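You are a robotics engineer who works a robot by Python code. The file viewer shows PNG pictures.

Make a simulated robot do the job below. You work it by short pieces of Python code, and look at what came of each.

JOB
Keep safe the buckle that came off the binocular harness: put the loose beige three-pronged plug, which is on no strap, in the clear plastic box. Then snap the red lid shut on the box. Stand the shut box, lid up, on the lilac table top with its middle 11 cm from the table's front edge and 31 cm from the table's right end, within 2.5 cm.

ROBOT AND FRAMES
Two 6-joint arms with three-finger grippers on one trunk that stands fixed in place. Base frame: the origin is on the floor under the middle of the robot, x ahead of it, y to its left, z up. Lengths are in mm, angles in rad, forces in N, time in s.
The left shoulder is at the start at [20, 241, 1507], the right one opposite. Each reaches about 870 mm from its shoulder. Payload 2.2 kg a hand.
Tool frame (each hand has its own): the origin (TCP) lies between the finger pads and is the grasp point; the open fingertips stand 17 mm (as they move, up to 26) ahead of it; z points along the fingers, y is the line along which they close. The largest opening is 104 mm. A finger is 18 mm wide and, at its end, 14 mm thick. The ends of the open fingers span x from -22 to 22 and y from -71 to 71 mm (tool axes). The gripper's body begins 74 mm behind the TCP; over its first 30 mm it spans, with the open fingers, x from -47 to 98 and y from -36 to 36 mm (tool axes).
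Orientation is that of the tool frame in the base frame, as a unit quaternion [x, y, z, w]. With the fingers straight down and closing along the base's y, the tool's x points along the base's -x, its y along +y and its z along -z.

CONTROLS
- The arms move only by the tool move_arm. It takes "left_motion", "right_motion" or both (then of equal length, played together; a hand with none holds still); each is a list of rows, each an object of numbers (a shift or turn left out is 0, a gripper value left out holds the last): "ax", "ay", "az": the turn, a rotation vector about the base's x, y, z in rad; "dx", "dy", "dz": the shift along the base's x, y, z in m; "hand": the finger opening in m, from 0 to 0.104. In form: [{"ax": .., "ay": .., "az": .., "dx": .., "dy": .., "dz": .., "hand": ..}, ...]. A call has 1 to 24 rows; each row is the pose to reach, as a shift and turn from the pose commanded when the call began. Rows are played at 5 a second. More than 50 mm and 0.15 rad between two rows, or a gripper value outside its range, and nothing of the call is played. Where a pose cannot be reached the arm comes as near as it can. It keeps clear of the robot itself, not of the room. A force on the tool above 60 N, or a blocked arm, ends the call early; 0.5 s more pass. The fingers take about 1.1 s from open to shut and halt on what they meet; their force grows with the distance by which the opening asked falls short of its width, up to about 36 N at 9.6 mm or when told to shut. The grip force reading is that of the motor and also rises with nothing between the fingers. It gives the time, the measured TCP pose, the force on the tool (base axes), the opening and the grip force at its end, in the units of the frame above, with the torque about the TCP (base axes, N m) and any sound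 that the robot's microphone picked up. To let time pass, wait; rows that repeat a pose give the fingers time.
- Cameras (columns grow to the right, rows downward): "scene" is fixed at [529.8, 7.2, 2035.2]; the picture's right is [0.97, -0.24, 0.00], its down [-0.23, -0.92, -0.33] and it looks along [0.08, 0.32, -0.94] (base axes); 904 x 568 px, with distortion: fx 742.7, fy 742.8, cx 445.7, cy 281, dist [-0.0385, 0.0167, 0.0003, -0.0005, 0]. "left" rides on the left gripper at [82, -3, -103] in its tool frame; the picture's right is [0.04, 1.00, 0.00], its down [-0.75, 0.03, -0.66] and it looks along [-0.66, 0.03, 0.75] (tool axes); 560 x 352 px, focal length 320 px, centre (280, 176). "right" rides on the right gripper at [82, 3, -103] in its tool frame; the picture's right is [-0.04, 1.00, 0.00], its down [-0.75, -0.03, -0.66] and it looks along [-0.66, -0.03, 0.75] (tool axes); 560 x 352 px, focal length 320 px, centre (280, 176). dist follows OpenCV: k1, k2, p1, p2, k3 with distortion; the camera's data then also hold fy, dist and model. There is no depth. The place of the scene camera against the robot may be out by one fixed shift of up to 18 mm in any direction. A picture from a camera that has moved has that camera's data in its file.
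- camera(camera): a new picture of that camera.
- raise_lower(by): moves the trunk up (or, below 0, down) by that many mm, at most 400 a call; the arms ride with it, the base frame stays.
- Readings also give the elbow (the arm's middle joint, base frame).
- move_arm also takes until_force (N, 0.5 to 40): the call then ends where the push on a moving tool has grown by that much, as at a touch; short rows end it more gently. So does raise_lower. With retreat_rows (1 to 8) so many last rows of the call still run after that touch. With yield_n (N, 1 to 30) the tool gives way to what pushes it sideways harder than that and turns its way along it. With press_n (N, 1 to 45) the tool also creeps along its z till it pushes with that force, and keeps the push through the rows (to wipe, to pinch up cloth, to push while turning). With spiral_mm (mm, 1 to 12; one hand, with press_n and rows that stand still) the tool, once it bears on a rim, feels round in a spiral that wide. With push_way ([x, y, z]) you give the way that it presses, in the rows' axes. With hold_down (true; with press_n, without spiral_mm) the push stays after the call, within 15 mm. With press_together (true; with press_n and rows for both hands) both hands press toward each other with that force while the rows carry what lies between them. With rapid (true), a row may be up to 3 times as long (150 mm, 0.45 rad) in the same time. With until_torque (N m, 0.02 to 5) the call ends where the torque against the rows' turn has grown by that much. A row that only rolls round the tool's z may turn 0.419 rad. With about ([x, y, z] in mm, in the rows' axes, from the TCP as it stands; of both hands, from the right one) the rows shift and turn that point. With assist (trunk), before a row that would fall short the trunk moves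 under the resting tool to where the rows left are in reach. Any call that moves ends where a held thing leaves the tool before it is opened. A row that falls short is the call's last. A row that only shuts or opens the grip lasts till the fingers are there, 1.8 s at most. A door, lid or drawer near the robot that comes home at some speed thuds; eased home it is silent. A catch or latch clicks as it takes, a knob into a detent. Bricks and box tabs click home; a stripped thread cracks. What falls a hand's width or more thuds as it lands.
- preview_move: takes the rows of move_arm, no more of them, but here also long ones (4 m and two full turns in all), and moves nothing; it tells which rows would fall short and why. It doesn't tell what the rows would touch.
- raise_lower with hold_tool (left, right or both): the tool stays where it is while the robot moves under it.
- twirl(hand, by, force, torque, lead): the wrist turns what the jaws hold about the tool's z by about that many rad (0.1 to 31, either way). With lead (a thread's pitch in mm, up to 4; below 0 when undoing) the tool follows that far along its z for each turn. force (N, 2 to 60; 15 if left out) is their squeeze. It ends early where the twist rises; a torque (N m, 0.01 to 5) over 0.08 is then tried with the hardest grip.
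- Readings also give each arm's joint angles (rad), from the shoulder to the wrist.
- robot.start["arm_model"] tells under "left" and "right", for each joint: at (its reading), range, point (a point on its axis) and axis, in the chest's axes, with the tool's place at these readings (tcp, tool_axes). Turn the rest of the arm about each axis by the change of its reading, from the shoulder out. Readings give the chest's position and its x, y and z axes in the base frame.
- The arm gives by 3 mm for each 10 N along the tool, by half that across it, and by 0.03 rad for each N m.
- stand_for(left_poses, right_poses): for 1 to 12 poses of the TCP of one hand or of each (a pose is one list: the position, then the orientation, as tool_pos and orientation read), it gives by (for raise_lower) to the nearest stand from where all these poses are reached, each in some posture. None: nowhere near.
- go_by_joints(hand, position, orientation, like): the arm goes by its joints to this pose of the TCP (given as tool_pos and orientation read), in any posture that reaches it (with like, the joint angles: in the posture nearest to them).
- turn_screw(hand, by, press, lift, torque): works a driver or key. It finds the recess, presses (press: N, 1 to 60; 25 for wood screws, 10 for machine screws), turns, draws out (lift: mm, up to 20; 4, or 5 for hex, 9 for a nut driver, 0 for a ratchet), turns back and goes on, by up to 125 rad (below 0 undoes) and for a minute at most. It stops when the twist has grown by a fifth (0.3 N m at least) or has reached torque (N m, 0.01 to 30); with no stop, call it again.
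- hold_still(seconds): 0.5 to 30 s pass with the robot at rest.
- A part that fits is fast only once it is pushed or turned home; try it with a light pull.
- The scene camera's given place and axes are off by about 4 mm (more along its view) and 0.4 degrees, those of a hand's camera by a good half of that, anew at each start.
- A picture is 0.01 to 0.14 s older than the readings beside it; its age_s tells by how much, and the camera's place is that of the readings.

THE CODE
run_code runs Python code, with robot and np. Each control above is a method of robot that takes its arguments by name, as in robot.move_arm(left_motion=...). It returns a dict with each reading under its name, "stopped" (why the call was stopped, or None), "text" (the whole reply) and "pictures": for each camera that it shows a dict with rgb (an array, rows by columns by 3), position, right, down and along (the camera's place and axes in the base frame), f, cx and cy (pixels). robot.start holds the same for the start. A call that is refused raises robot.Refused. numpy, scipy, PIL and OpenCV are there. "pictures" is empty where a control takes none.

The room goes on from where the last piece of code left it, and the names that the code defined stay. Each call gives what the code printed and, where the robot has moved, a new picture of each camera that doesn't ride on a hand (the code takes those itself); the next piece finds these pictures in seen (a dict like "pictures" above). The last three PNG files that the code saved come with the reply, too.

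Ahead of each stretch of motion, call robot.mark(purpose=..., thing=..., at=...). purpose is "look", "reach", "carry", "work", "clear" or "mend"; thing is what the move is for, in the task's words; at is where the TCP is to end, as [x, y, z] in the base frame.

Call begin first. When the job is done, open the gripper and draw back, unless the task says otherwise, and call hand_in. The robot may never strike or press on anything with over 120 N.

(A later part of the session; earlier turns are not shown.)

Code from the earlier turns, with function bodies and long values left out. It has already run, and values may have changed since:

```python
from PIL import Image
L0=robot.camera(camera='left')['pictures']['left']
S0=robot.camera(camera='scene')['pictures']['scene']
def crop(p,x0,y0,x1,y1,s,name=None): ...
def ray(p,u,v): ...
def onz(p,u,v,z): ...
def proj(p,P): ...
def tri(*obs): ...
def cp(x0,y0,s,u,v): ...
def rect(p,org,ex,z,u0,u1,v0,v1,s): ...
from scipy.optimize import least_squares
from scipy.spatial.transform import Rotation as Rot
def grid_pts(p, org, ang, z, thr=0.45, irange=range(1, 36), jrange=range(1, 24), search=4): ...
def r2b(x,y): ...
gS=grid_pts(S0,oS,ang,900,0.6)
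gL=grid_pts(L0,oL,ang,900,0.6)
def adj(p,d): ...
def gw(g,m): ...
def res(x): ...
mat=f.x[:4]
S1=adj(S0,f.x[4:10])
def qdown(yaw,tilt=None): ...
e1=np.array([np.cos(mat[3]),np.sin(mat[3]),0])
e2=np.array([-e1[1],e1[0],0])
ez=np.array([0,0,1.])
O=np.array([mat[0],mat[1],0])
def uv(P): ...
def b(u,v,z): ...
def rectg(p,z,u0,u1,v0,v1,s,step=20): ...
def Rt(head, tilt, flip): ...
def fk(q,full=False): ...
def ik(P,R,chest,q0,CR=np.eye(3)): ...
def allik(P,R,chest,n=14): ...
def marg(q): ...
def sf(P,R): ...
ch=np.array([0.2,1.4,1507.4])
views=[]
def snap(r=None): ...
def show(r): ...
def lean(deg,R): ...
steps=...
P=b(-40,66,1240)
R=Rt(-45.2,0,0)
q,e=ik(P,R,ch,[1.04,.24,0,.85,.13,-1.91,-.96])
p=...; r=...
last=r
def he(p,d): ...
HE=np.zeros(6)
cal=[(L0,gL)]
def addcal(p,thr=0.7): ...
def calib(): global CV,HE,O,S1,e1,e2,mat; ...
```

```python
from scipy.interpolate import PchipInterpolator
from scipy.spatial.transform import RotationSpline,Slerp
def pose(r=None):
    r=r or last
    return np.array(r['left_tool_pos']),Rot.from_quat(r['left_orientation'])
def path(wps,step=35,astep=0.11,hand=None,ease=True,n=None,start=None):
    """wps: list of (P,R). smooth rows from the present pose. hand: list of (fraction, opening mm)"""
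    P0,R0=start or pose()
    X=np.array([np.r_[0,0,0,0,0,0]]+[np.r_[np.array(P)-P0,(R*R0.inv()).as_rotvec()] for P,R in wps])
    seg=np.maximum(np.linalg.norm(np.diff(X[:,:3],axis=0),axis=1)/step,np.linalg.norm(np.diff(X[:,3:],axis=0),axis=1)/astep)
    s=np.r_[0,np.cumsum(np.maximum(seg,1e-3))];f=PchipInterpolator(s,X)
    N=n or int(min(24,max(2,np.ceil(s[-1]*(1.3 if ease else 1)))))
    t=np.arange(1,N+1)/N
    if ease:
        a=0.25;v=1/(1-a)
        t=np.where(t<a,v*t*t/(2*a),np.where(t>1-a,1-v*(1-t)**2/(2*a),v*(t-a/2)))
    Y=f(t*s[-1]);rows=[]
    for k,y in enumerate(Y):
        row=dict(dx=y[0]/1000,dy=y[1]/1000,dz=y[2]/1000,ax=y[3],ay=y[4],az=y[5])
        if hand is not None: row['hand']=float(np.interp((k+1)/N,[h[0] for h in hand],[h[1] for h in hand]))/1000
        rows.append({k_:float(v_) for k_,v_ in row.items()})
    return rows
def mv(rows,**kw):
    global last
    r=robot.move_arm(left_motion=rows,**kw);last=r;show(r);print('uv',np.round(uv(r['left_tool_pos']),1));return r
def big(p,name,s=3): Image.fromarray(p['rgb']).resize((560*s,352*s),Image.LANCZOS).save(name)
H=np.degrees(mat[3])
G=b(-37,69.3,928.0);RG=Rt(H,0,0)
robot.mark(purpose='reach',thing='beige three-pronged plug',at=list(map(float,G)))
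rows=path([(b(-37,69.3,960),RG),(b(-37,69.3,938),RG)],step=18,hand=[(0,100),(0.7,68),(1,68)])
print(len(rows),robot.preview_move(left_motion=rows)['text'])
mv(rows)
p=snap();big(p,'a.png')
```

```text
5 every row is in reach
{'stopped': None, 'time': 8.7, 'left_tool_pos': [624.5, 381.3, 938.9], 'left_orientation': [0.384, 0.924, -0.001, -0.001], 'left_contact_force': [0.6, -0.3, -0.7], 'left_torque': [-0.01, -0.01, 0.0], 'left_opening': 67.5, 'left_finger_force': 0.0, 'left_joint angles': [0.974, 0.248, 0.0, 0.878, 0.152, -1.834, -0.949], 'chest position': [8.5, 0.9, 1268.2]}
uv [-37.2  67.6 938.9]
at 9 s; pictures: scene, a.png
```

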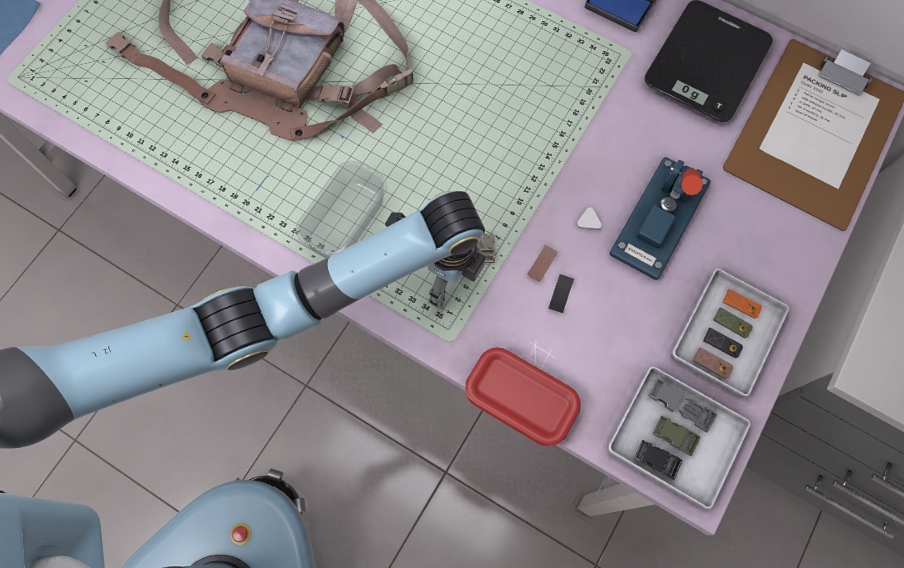

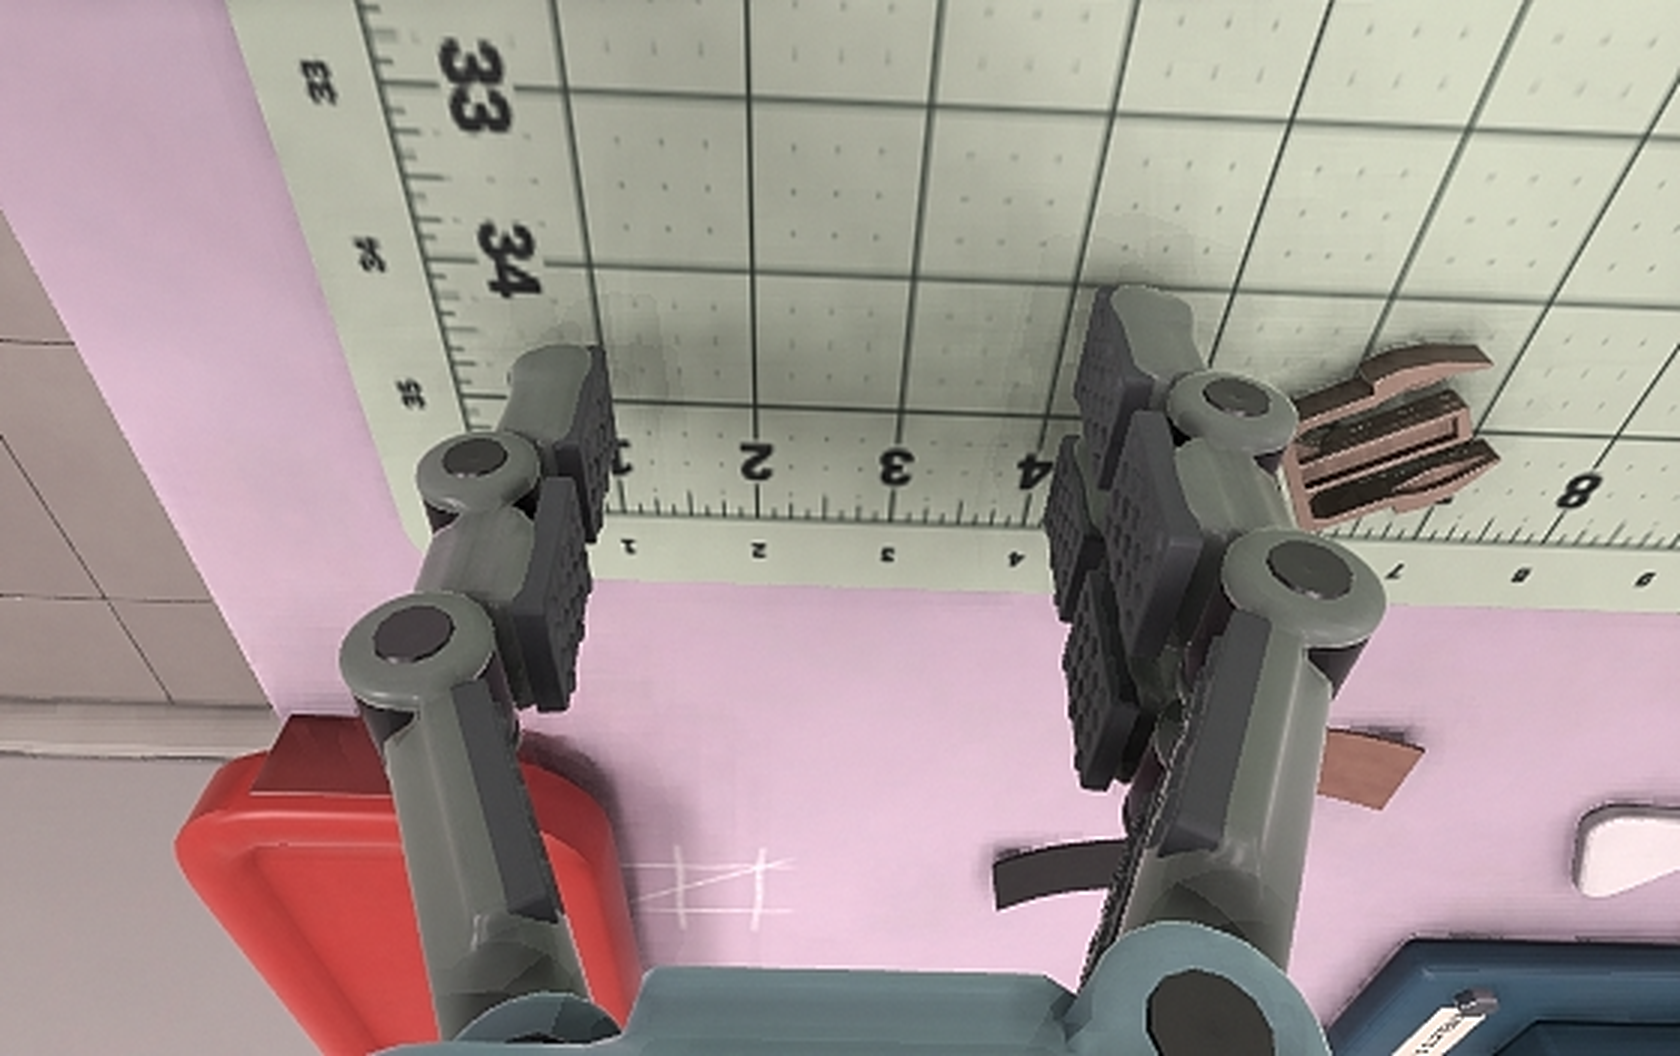

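```python
print(last['text'])
addcal(views[-1],0.6);calib()
def scene():
    p=robot.camera(camera='scene')['pictures']['scene'];q=dict(S1);q['rgb']=p['rgb'];return q
Sn=scene();p=snap();pc=dict(CV[-1]);pc['rgb']=p['rgb']
Image.fromarray(np.hstack([rectg(pc,mat[2]+5,-80,10,105,205,8,10),rectg(Sn,mat[2]+5,-80,10,105,205,8,10)])).save('a.png')
d=np.abs(Sn['rgb'].astype(int)-S0['rgb']).max(2)
Image.fromarray(np.clip(d*4,0,255).astype(np.uint8)).resize((1356,852)).save('b.png')
```

```text
time: 8.7
left_tool_pos: [624.5, 381.3, 938.9]
left_orientation: [0.384, 0.924, -0.001, -0.001]
left_contact_force: [0.6, -0.3, -0.7]
left_torque: [-0.01, -0.01, 0.0]
left_opening: 67.5
left_finger_force: 0.0
left_joint angles: [0.974, 0.248, 0.0, 0.878, 0.152, -1.834, -0.949]
left_elbow: [314.6, 324.8, 1100.2]
right_tool_pos: [514.2, -241.2, 869.0]
right_orientation: [-0.001, 1.0, 0.002, -0.005]
right_contact_force: [0.8, 0.1, -0.4]
right_torque: [0.03, -0.03, 0.0]
right_opening: 104.0
right_finger_force: 0.2
right_joint angles: [0.515, 0.002, 0.0, 1.511, 0.003, -2.005, 0.002]
right_elbow: [213.7, -243.4, 979.6]
left joints allow a turn about the tool's z of: [1.92, -3.84]
trunk travel left (down, up): [-459.0, 283.0]
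chest position: [8.5, 0.9, 1268.2]
chest axes: [[0.9995, 0.0, -0.0313], [0.0, 1.0, -0.0001], [0.0313, 0.0001, 0.9995]]
grid points 12
mat [602.8433 308.6224 901.3463  -0.7889] HE [ 1.5134 -1.1147 -0.926   0.0012 -0.0009 -0.0003] scene [-10.6278  -6.5532   0.3292   0.0021  -0.0029  -0.0011]
[[-0.0679 -0.0463 -0.0102 -0.0005 -0.0002  0.0009]
 [-0.4274  0.5502  0.154   0.0009  0.0006 -0.0002]
 [ 0.6043 -0.4357 -0.1433 -0.0002 -0.0006 -0.0007]]
[0.07, 0.11, 0.13]
sd [0.8532 0.6984 1.7027 0.0023]
at 9 s; pictures: a.png, b.png
```

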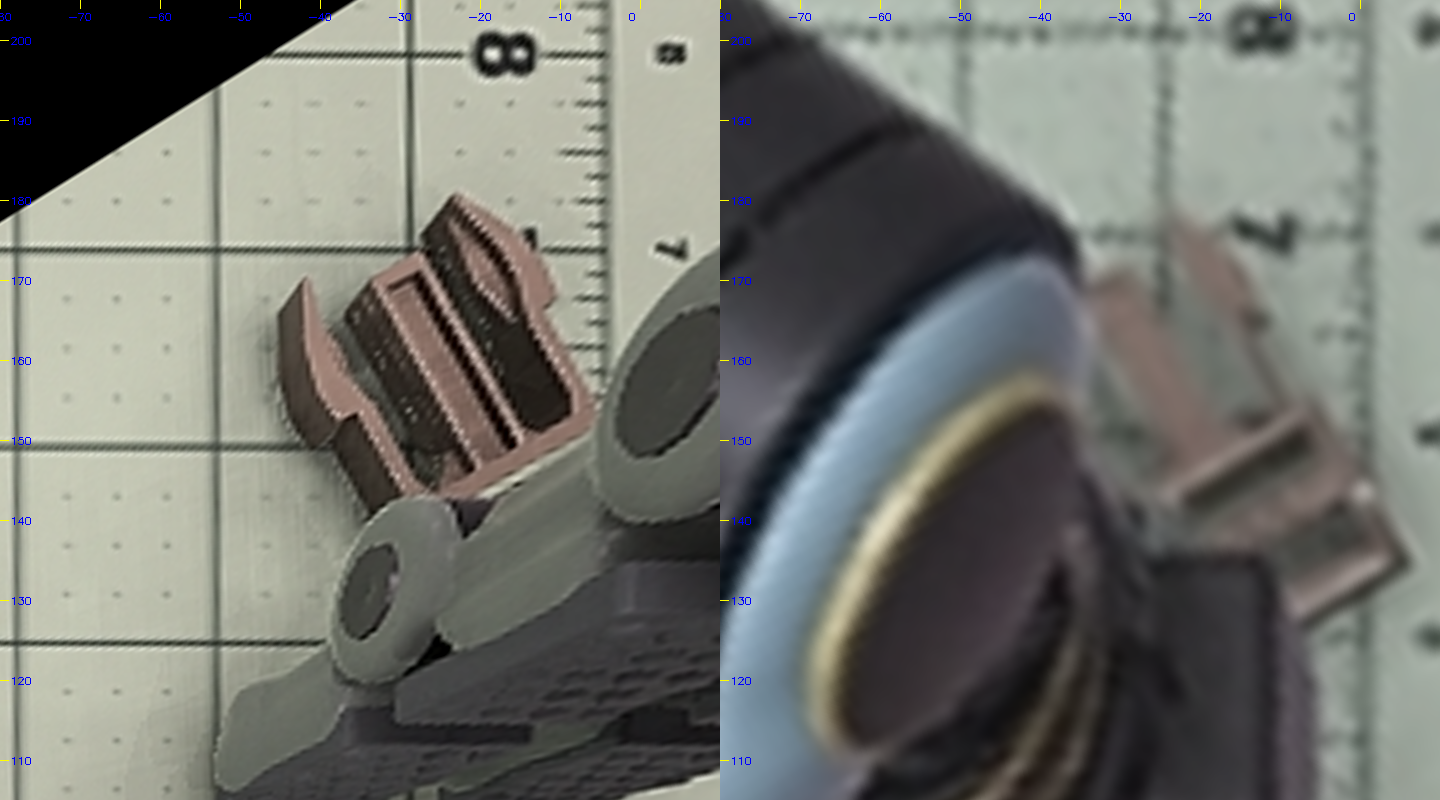

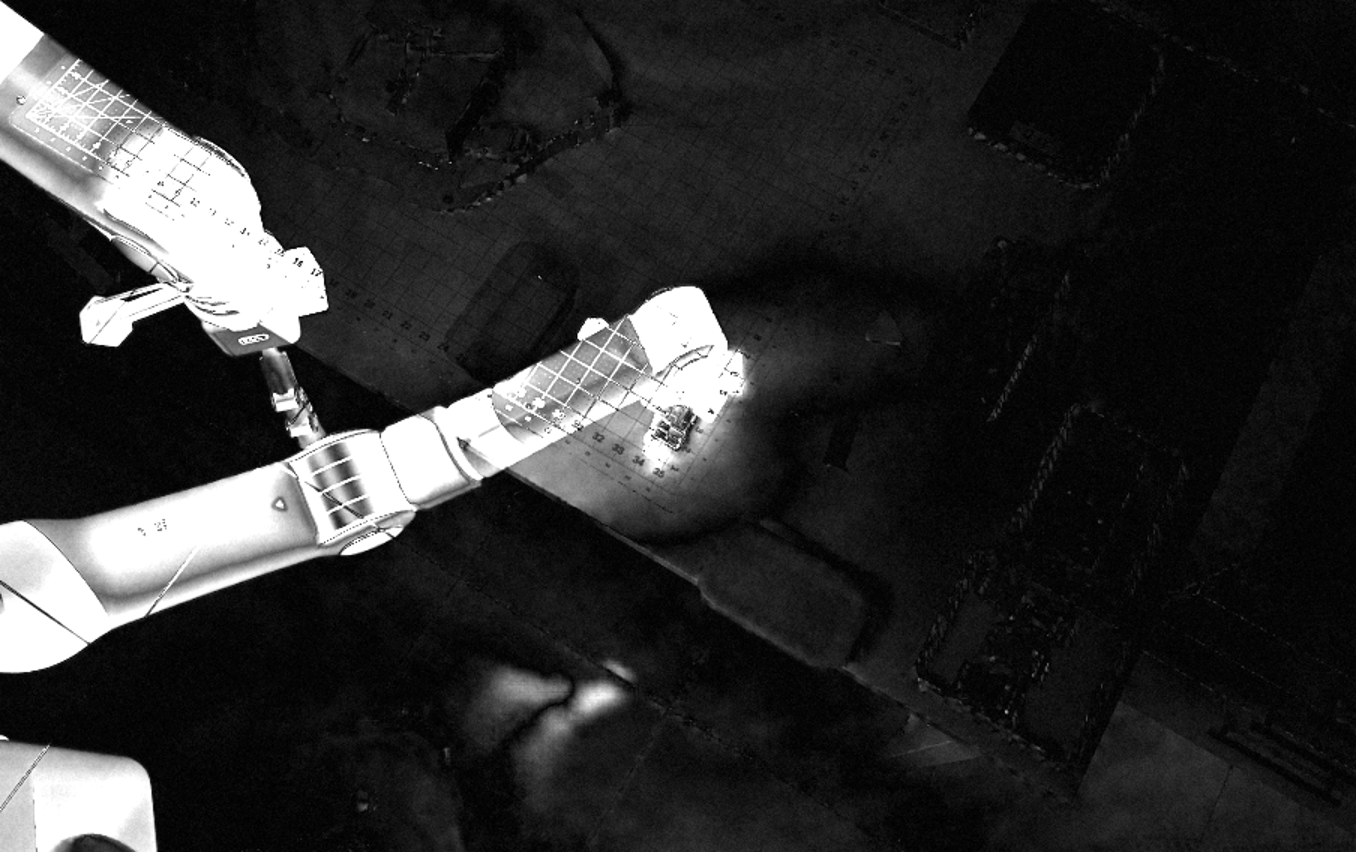

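```python
def leanto(h,d):
    h=np.radians(h);return Rot.from_rotvec(np.radians(d)*np.array([np.sin(h),-np.cos(h),0]))
H=np.degrees(mat[3])
pa=28.0
axp=-np.sin(np.radians(pa))*e1+np.cos(np.radians(pa))*e2
pc0=b(-20.5,149.8,mat[2])
def Rplug(tx,ty): return leanto(H+pa+90,tx)*leanto(H+pa,ty)*Rt(H+pa-90,0,0)
def Pplug(R,h): return pc0-9.2*axp+h*ez-26*R.as_matrix()[:,2]
def chest(r=None):
    r=r or last;return np.array(r['chest position']),np.array(r['chest axes']).T
c,CR=chest();q0=last['left_joint angles']
print('model check',fk(q0)[0]@CR.T+c,last['left_tool_pos'])
for dz,dx in [(0,0),(-60,6),(-115,12),(-160,20)]:
    for tx,ty,h in [(9,3.5,4),(11,4.3,4),(11,4.3,45),(15,6,4),(15,6,45),(18,7,45),(12,10,45)]:
        R=Rplug(tx,ty);q,e=ik(Pplug(R,h),R,c+[dx,0,dz],[1.2,.3,0,.6,0,-1.6,-2],CR)
        print(dz,tx,ty,h,np.round(q,2),round(e,1))
for tx,ty in [(0,0),(5,2),(9,3.5),(12,5),(15,6)]:
    R=Rplug(tx,ty);print(tx,ty,sf(Pplug(R,4),R))
```

```text
model check [623.8427 381.2078 938.0205] [624.5, 381.3, 938.9]
0 9 3.5 4 [ 1.31  0.22  0.    0.18 -0.04 -1.33 -2.08] 3.7
0 11 4.3 4 [ 1.25  0.22  0.    0.31 -0.06 -1.38 -2.07] 0.0
0 11 4.3 45 [ 1.22  0.22  0.    0.5  -0.05 -1.53 -2.08] 0.0
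0 15 6 4 [ 1.1   0.21  0.    0.6  -0.09 -1.46 -2.05] 0.0
0 15 6 45 [ 1.11  0.21  0.    0.69 -0.08 -1.57 -2.07] 0.0
0 18 7 45 [ 1.06  0.2   0.    0.79 -0.12 -1.57 -2.06] 0.0
0 12 10 45 [ 1.07  0.25  0.    0.78  0.03 -1.58 -2.08] 0.0
-60 9 3.5 4 [ 1.24  0.23  0.    0.52 -0.02 -1.61 -2.09] 0.0
-60 11 4.3 4 [ 1.18  0.23  0.    0.63 -0.04 -1.63 -2.09] 0.0
-60 11 4.3 45 [ 1.23  0.23  0.    0.67 -0.05 -1.71 -2.1 ] 0.0
-60 15 6 4 [ 1.1   0.22  0.    0.78 -0.08 -1.65 -2.08] 0.0
-60 15 6 45 [ 1.15  0.22  0.    0.82 -0.08 -1.73 -2.09] 0.0
-60 18 7 45 [ 1.1   0.21  0.    0.9  -0.12 -1.72 -2.1 ] 0.0
-60 12 10 45 [ 1.11  0.26  0.    0.89  0.03 -1.73 -2.09] 0.0
-115 9 3.5 4 [ 1.26  0.24  0.    0.66 -0.02 -1.76 -2.1 ] 0.0
-115 11 4.3 4 [ 1.21  0.24  0.    0.74 -0.04 -1.77 -2.1 ] 0.0
-115 11 4.3 45 [ 1.28  0.24  0.    0.74 -0.06 -1.83 -2.12] 0.0
-115 15 6 4 [ 1.14  0.22  0.    0.88 -0.08 -1.78 -2.1 ] 0.0
-115 15 6 45 [ 1.21  0.22  0.    0.88 -0.09 -1.84 -2.12] 0.0
-115 18 7 45 [ 1.16  0.21  0.    0.96 -0.13 -1.84 -2.12] 0.0
-115 12 10 45 [ 1.17  0.26  0.    0.95  0.02 -1.84 -2.11] 0.0
-160 9 3.5 4 [ 1.29  0.25  0.    0.74 -0.03 -1.88 -2.12] 0.0
-160 11 4.3 4 [ 1.25  0.24  0.    0.82 -0.05 -1.88 -2.12] 0.0
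-160 11 4.3 45 [ 1.33  0.24  0.    0.78 -0.07 -1.93 -2.13] 0.0
-160 15 6 4 [ 1.18  0.23  0.    0.94 -0.09 -1.88 -2.12] 0.0
-160 15 6 45 [ 1.26  0.23  0.    0.92 -0.11 -1.93 -2.14] 0.0
-160 18 7 45 [ 1.22  0.22  0.    0.99 -0.14 -1.93 -2.15] 0.0
-160 12 10 45 [ 1.23  0.27  0.    0.98  0.01 -1.94 -2.12] 0.0
0 0 None
5 2 None
9 3.5 None
12 5 -200.0
15 6 -200.0
at 9 s; pictures: scene
```

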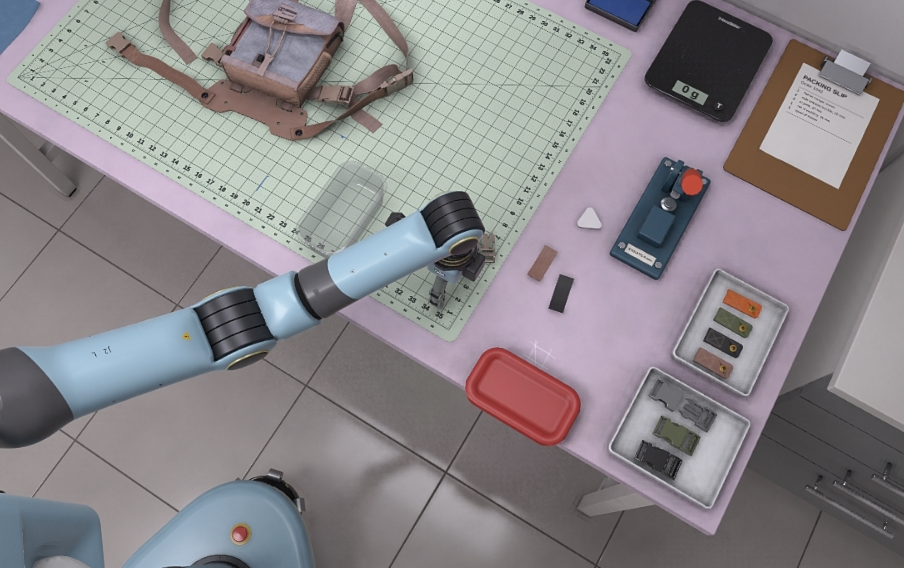

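```python
RP=Rplug(13,5);GP=Pplug(RP,5)
P0,R0=pose()
mid=Slerp([0,1],Rot.concatenate([R0,RP]))
wps=[(P0+[4,2,20],mid(0.08)),(0.45*P0+0.55*GP+[0,0,42],mid(0.62)),(Pplug(RP,32),RP)]
rows=path(wps,step=25,astep=0.125,hand=[(0,67.5),(0.3,67.5),(0.9,54),(1,54)])
pv=robot.preview_move(left_motion=rows)['text'];print(len(rows),pv)
assert 'every row' in pv
robot.mark(purpose='mend',thing='beige three-pronged plug',at=list(map(float,GP)))
mv(rows)
p=snap();big(p,'a.png')
addcal(p,0.6);calib()
Image.fromarray(rectg(CV[-1],mat[2]+5,-70,30,100,200,8,10)).save('b.png')
print(np.degrees((pose()[1]*RP.inv()).as_rotvec()))
```

```text
12 every row is in reach
{'stopped': None, 'time': 12.3, 'left_tool_pos': [689.4, 415.7, 955.7], 'left_orientation': [0.802, 0.585, 0.115, -0.031], 'left_contact_force': [-0.6, -0.4, -0.7], 'left_torque': [-0.01, -0.03, 0.02], 'left_opening': 54.1, 'left_finger_force': 0.0, 'left_joint angles': [1.168, 0.216, 0.0, 0.546, -0.065, -1.508, -2.072], 'chest position': [8.5, 0.9, 1268.2]}
uv [-15.  136.9 955.7]
grid points 12
mat [602.2494 308.7529 900.8192  -0.7879] HE [ 1.2182 -1.9235 -0.9785  0.0013 -0.0005 -0.001 ] scene [-10.9005  -6.5088  -0.1965   0.0021  -0.0029  -0.    ]
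[[-0.08    0.0018 -0.0275 -0.0004 -0.0003  0.0012]
 [-0.4422  0.4641  0.1462  0.0007  0.0006 -0.    ]
 [ 0.5777 -0.5442 -0.1594 -0.0003 -0.0006 -0.0006]
 [ 0.0295  0.0411  0.0398  0.0002 -0.0001 -0.0004]]
[0.07, 0.11, 0.13, 0.13]
sd [0.4124 0.3112 1.6445 0.0018]
[-0.2297  0.0799 -0.0208]
at 12 s; pictures: scene, a.png, b.png
```

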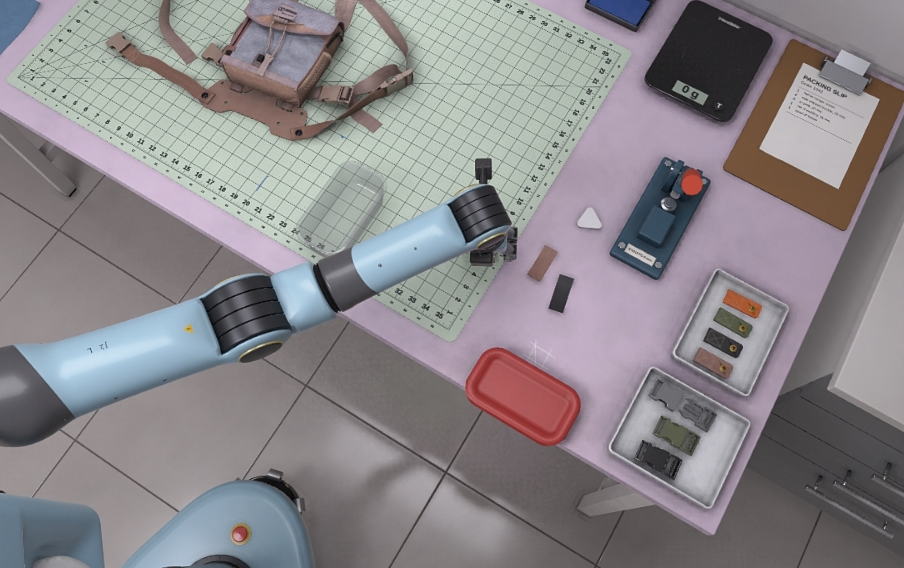

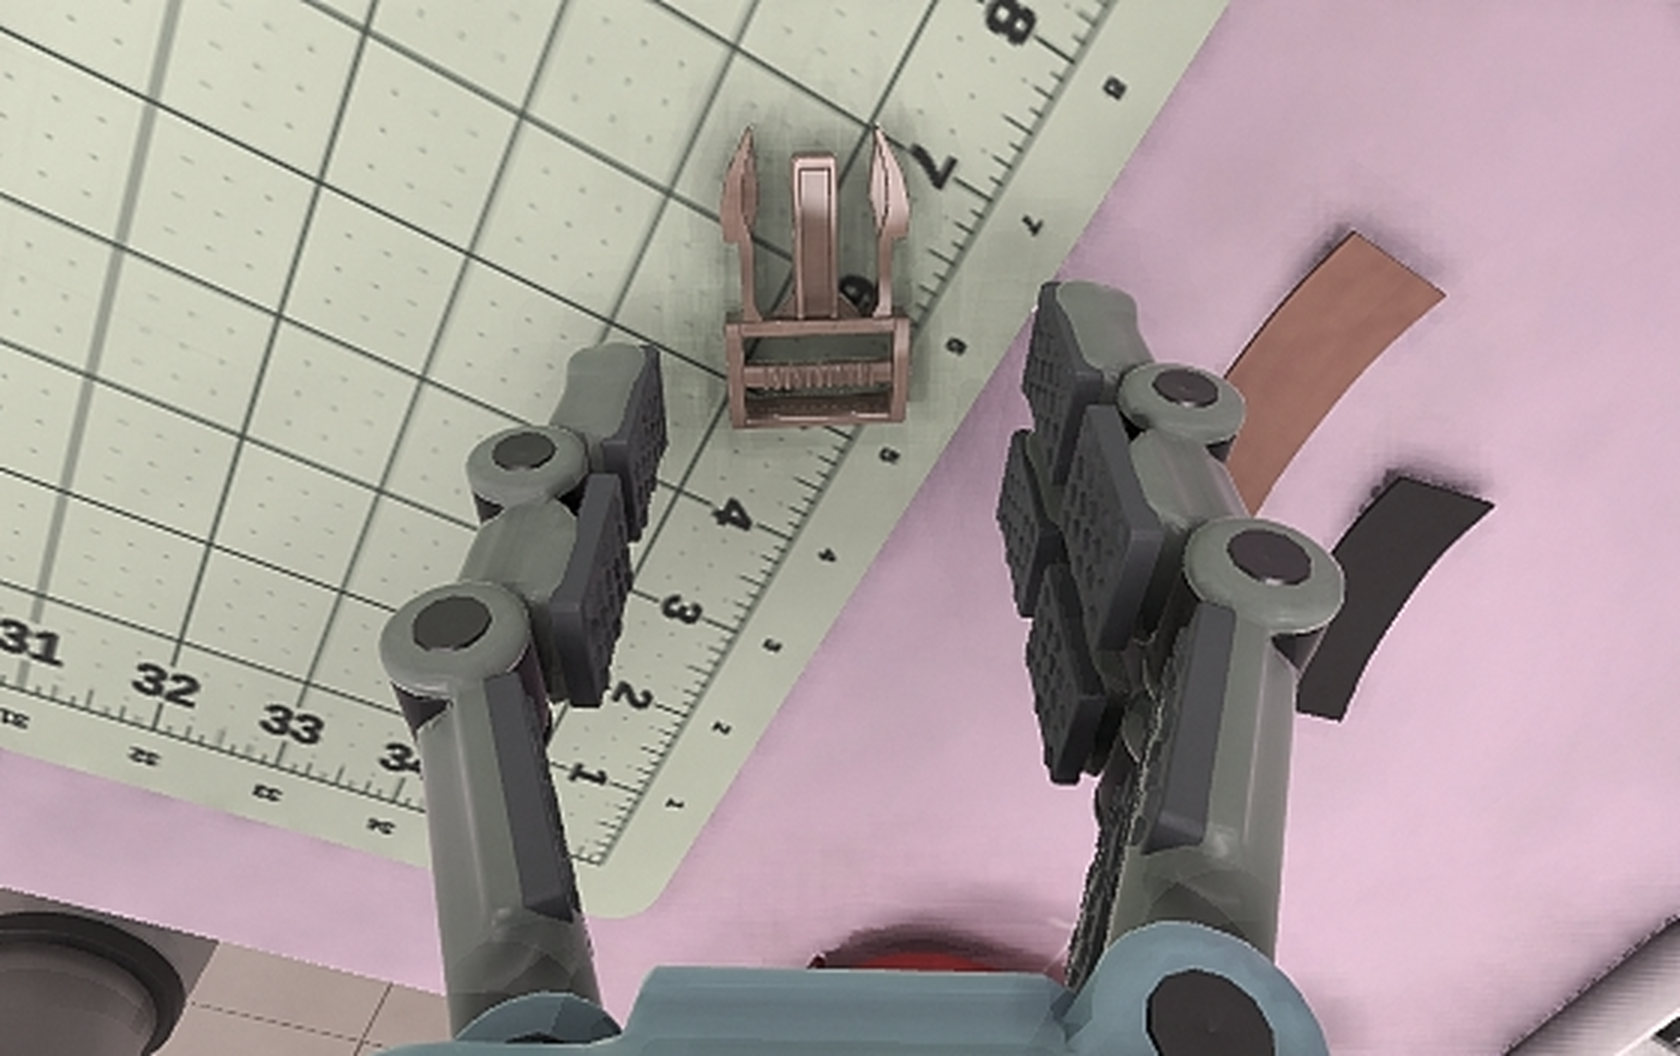

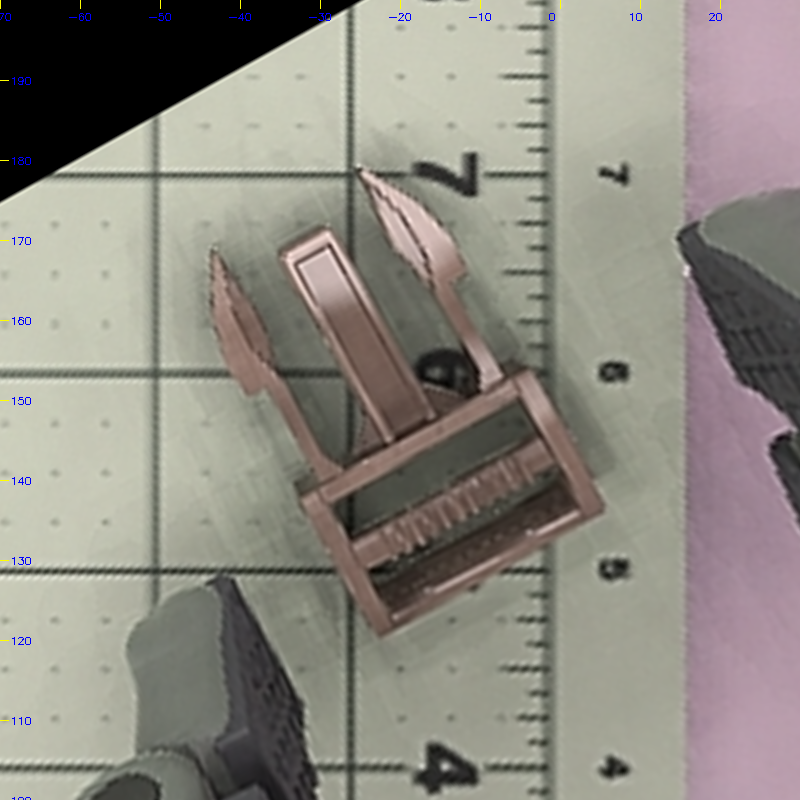

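```python
H=np.degrees(mat[3]);pa=29.2
axp=-np.sin(np.radians(pa))*e1+np.cos(np.radians(pa))*e2
pc0=b(-21.2,151.0,mat[2]);RP=Rplug(13,5);GP=Pplug(RP,3.0)
robot.mark(purpose='reach',thing='beige three-pronged plug',at=list(map(float,GP)))
rows=path([(GP,RP)],n=9,hand=[(0,51),(0.3,47),(1,47)])
pv=robot.preview_move(left_motion=rows)['text'];print(GP,len(rows),pv)
assert 'every row' in pv
mv(rows,until_force=3)
p=snap();big(p,'a.png')
P,R=pose();print('tip centre',uv(P+26*R.as_matrix()[:,2]))
```

```text
[688.0292 416.4612 929.0564] 9 every row is in reach
{'stopped': None, 'time': 14.3, 'left_tool_pos': [686.7, 416.4, 930.3], 'left_orientation': [0.796, 0.592, 0.121, -0.032], 'left_contact_force': [0.0, 0.0, 2.1], 'left_torque': [-0.02, 0.02, -0.04], 'left_opening': 47.0, 'left_finger_force': 0.0, 'left_joint angles': [1.141, 0.211, 0.0, 0.517, -0.072, -1.449, -2.044], 'chest position': [8.5, 0.9, 1268.2]}
uv [-16.7 135.8 930.3]
tip centre [-17.4831 142.2074 905.1148]
at 14 s; pictures: scene, a.png
```

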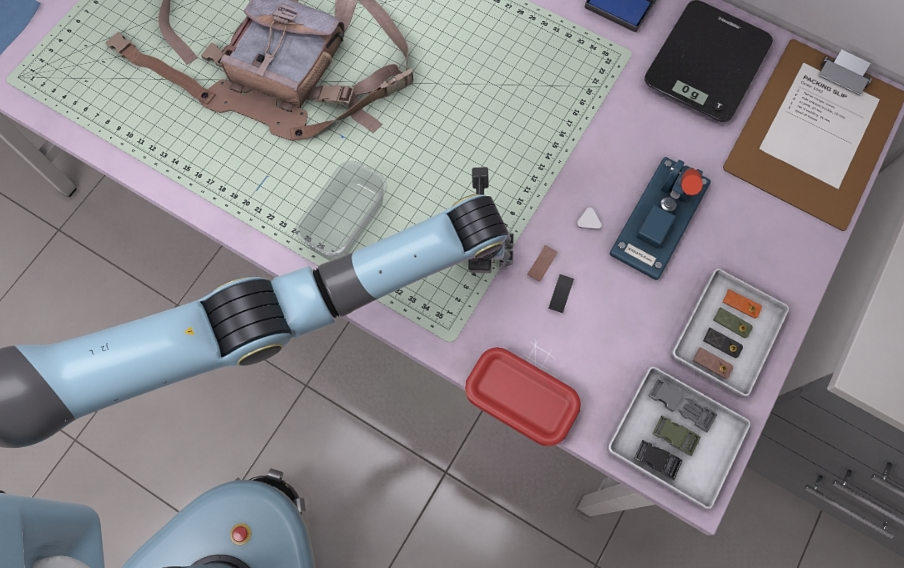

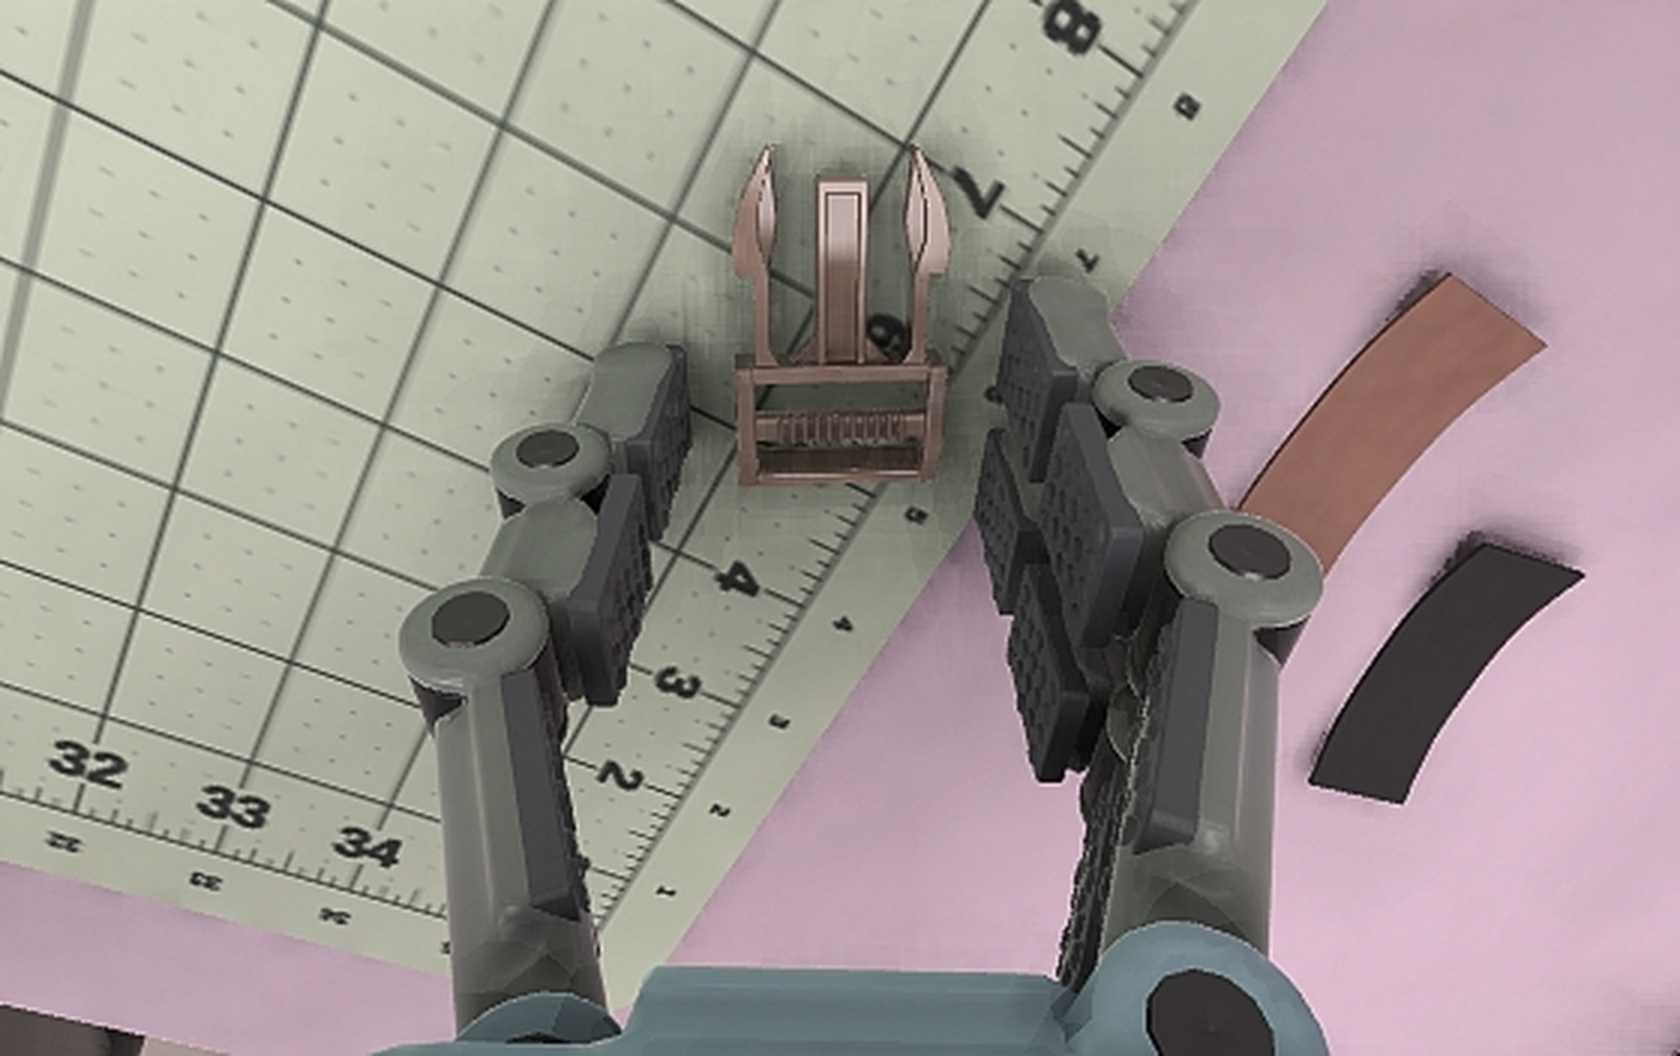

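```python
robot.mark(purpose='reach',thing='beige three-pronged plug',at=list(map(float,pose()[0])))
mv([dict(dz=0.0008,hand=0.038),dict(dz=0.0008,hand=0.031),dict(dz=0.0008,hand=0.026)])
p=snap();big(p,'a.png')
```

```text
{'stopped': None, 'time': 16.6, 'left_tool_pos': [687.0, 415.6, 931.1], 'left_orientation': [0.796, 0.592, 0.118, -0.034], 'left_contact_force': [-0.6, 0.5, 0.0], 'left_torque': [-0.01, -0.03, -0.04], 'left_opening': 33.5, 'left_finger_force': 21.4, 'left_joint angles': [1.152, 0.213, 0.0, 0.499, -0.073, -1.445, -2.046], 'chest position': [8.5, 0.9, 1268.2]}
uv [-16.  135.4 931.1]
at 17 s; pictures: scene, a.png
```

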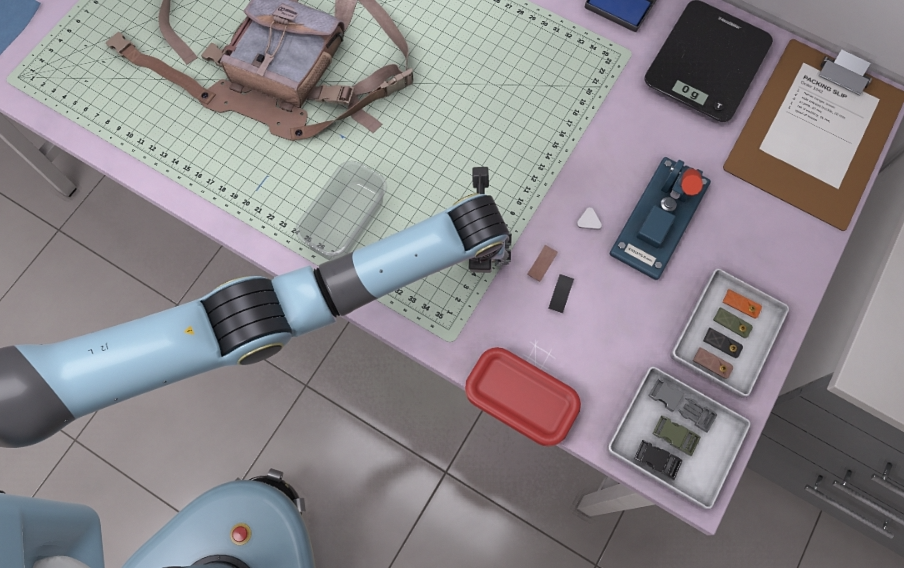

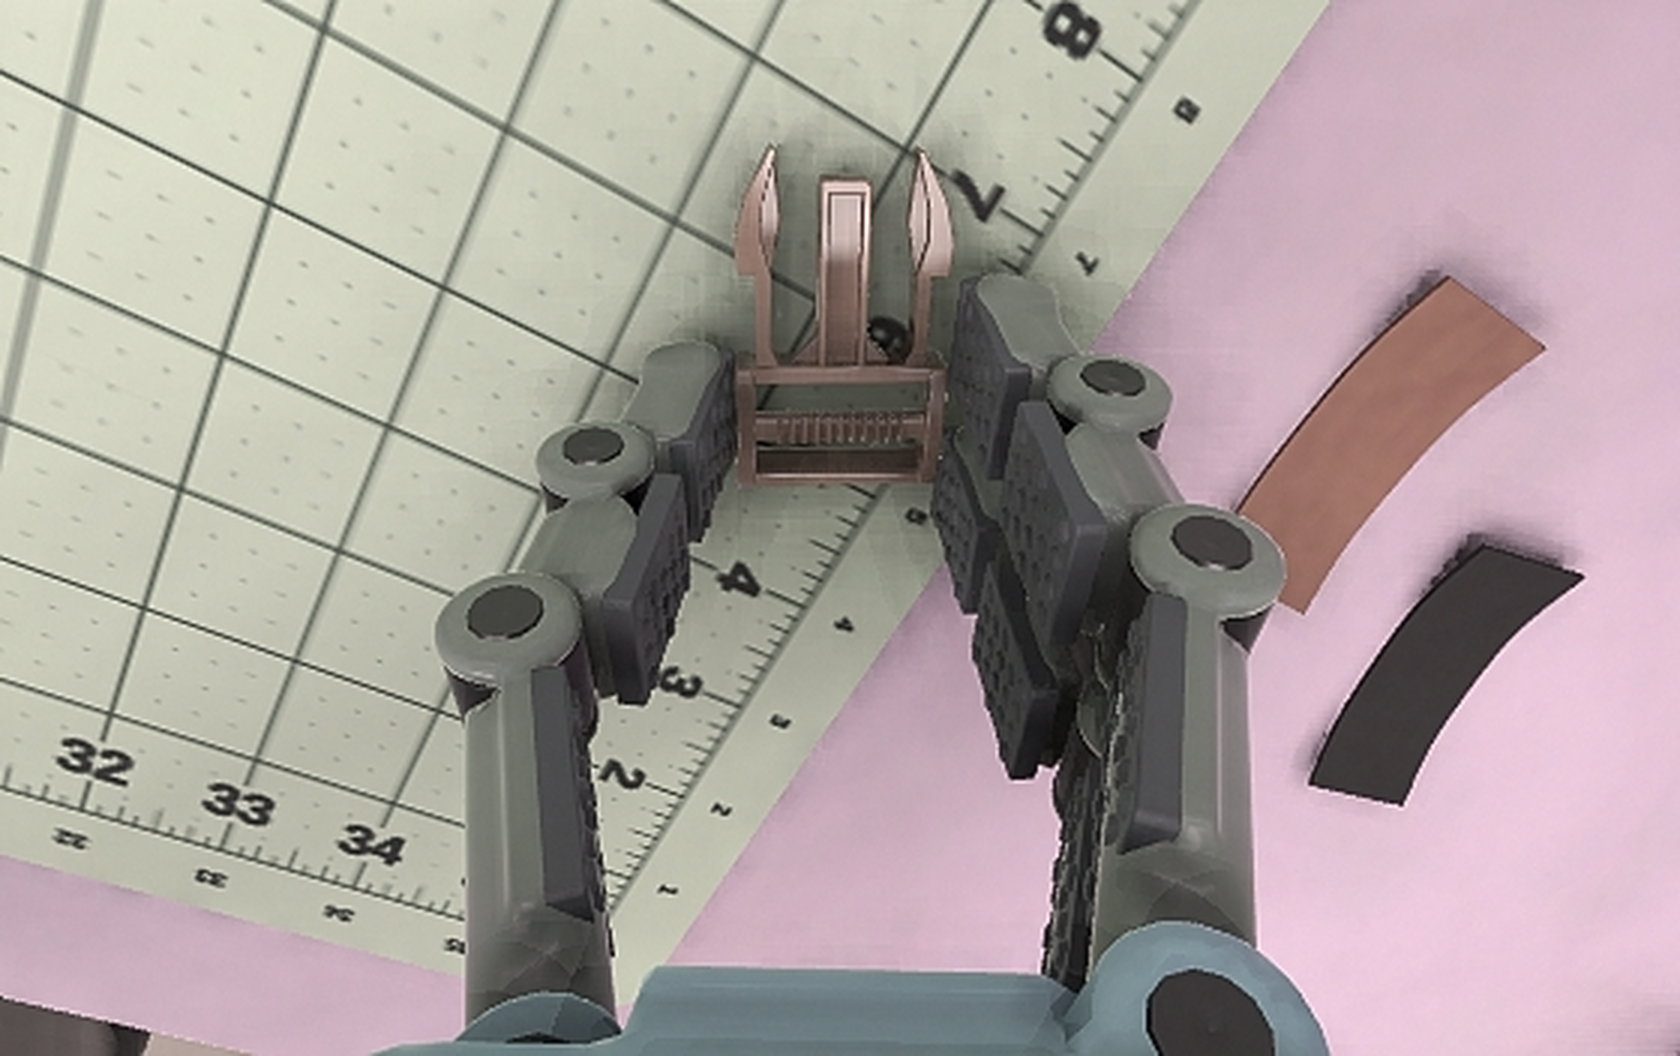

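```python
P0,R0=pose()
sid=np.cross(axp,ez)
plugW=np.array([pc0+a*axp+s*sid+z*ez for a,s,z in [(26.3,11,2),(26.3,-11,2),(26.3,11,8),(26.3,-11,8),(-26.3,16,2),(-26.3,-16,2),(-16,16,0),(-16,-16,0),(-5,16,0),(-5,-16,0),(13,16,2),(13,-16,2)]])
plugT=R0.inv().apply(plugW-P0);print(np.round(plugT,1))
def Rdrop(tx,ty): return leanto(H+180,tx)*leanto(H+90,ty)*Rt(H,0,0)
RH=Rdrop(3,14);PH=b(-236,66,1008)
mid=Slerp([0,1],Rot.concatenate([R0,RH]))
wps=[(P0+[-6,0,30],mid(0.05)),(b(-100,112,995),leanto(20,5)*mid(0.5)),(b(-180,84,1008),leanto(20,4)*mid(0.85)),(PH,RH)]
rows=path(wps,step=26,astep=0.11)
c,CR=chest()
def check(rows):
    P0,R0=pose();q=last['left_joint angles'];c,CR=chest();o=[]
    for w in rows:
        P=P0+1000*np.array([w.get('dx',0),w.get('dy',0),w.get('dz',0)]);R=Rot.from_rotvec([w.get('ax',0),w.get('ay',0),w.get('az',0)])*R0
        q,e=ik(P,R,c,q,CR);o.append(f"{q[3]:.2f}/{q[5]:.2f}"+('!' if e>.5 else ''))
    print(' '.join(o))
    pv=robot.preview_move(left_motion=rows)['text'];print(len(rows),pv);return 'every row' in pv
if check(rows):
    robot.mark(purpose='carry',thing='beige three-pronged plug',at=list(map(float,b(-236,70,940))))
    mv(rows)
    p=snap();big(p,'a.png')
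```

```text
[[ 34.9  10.5  38.3]
 [ 34.8 -11.4  36.4]
 [ 36.3  11.1  32.5]
 [ 36.2 -10.9  30.5]
 [-16.3  16.8  26.8]
 [-16.4 -15.1  24. ]
 [ -6.7  16.3  31.1]
 [ -6.8 -15.5  28.2]
 [  4.   16.1  33.6]
 [  3.9 -15.8  30.7]
 [ 22.   15.8  35.7]
 [ 21.9 -16.   32.9]]
0.52/-1.46 0.58/-1.51 0.67/-1.58 0.80/-1.65 0.96/-1.71 1.10/-1.76 1.23/-1.80 1.32/-1.85 1.42/-1.89 1.50/-1.93 1.57/-1.96 1.62/-1.98 1.65/-1.99 1.66/-2.00 1.66/-2.00
15 every row is in reach
{'stopped': None, 'time': 20.1, 'left_tool_pos': [482.4, 522.6, 1008.3], 'left_orientation': [0.384, 0.914, 0.126, 0.024], 'left_contact_force': [-0.3, -0.3, 0.2], 'left_torque': [-0.01, -0.01, 0.01], 'left_opening': 33.5, 'left_finger_force': 21.7, 'left_joint angles': [0.52, 0.764, 0.0, 1.672, 0.559, -1.995, -0.831], 'chest position': [8.4, 1.0, 1268.2]}
uv [-236.1   65.9 1008.3]
at 20 s; pictures: scene, a.png
```

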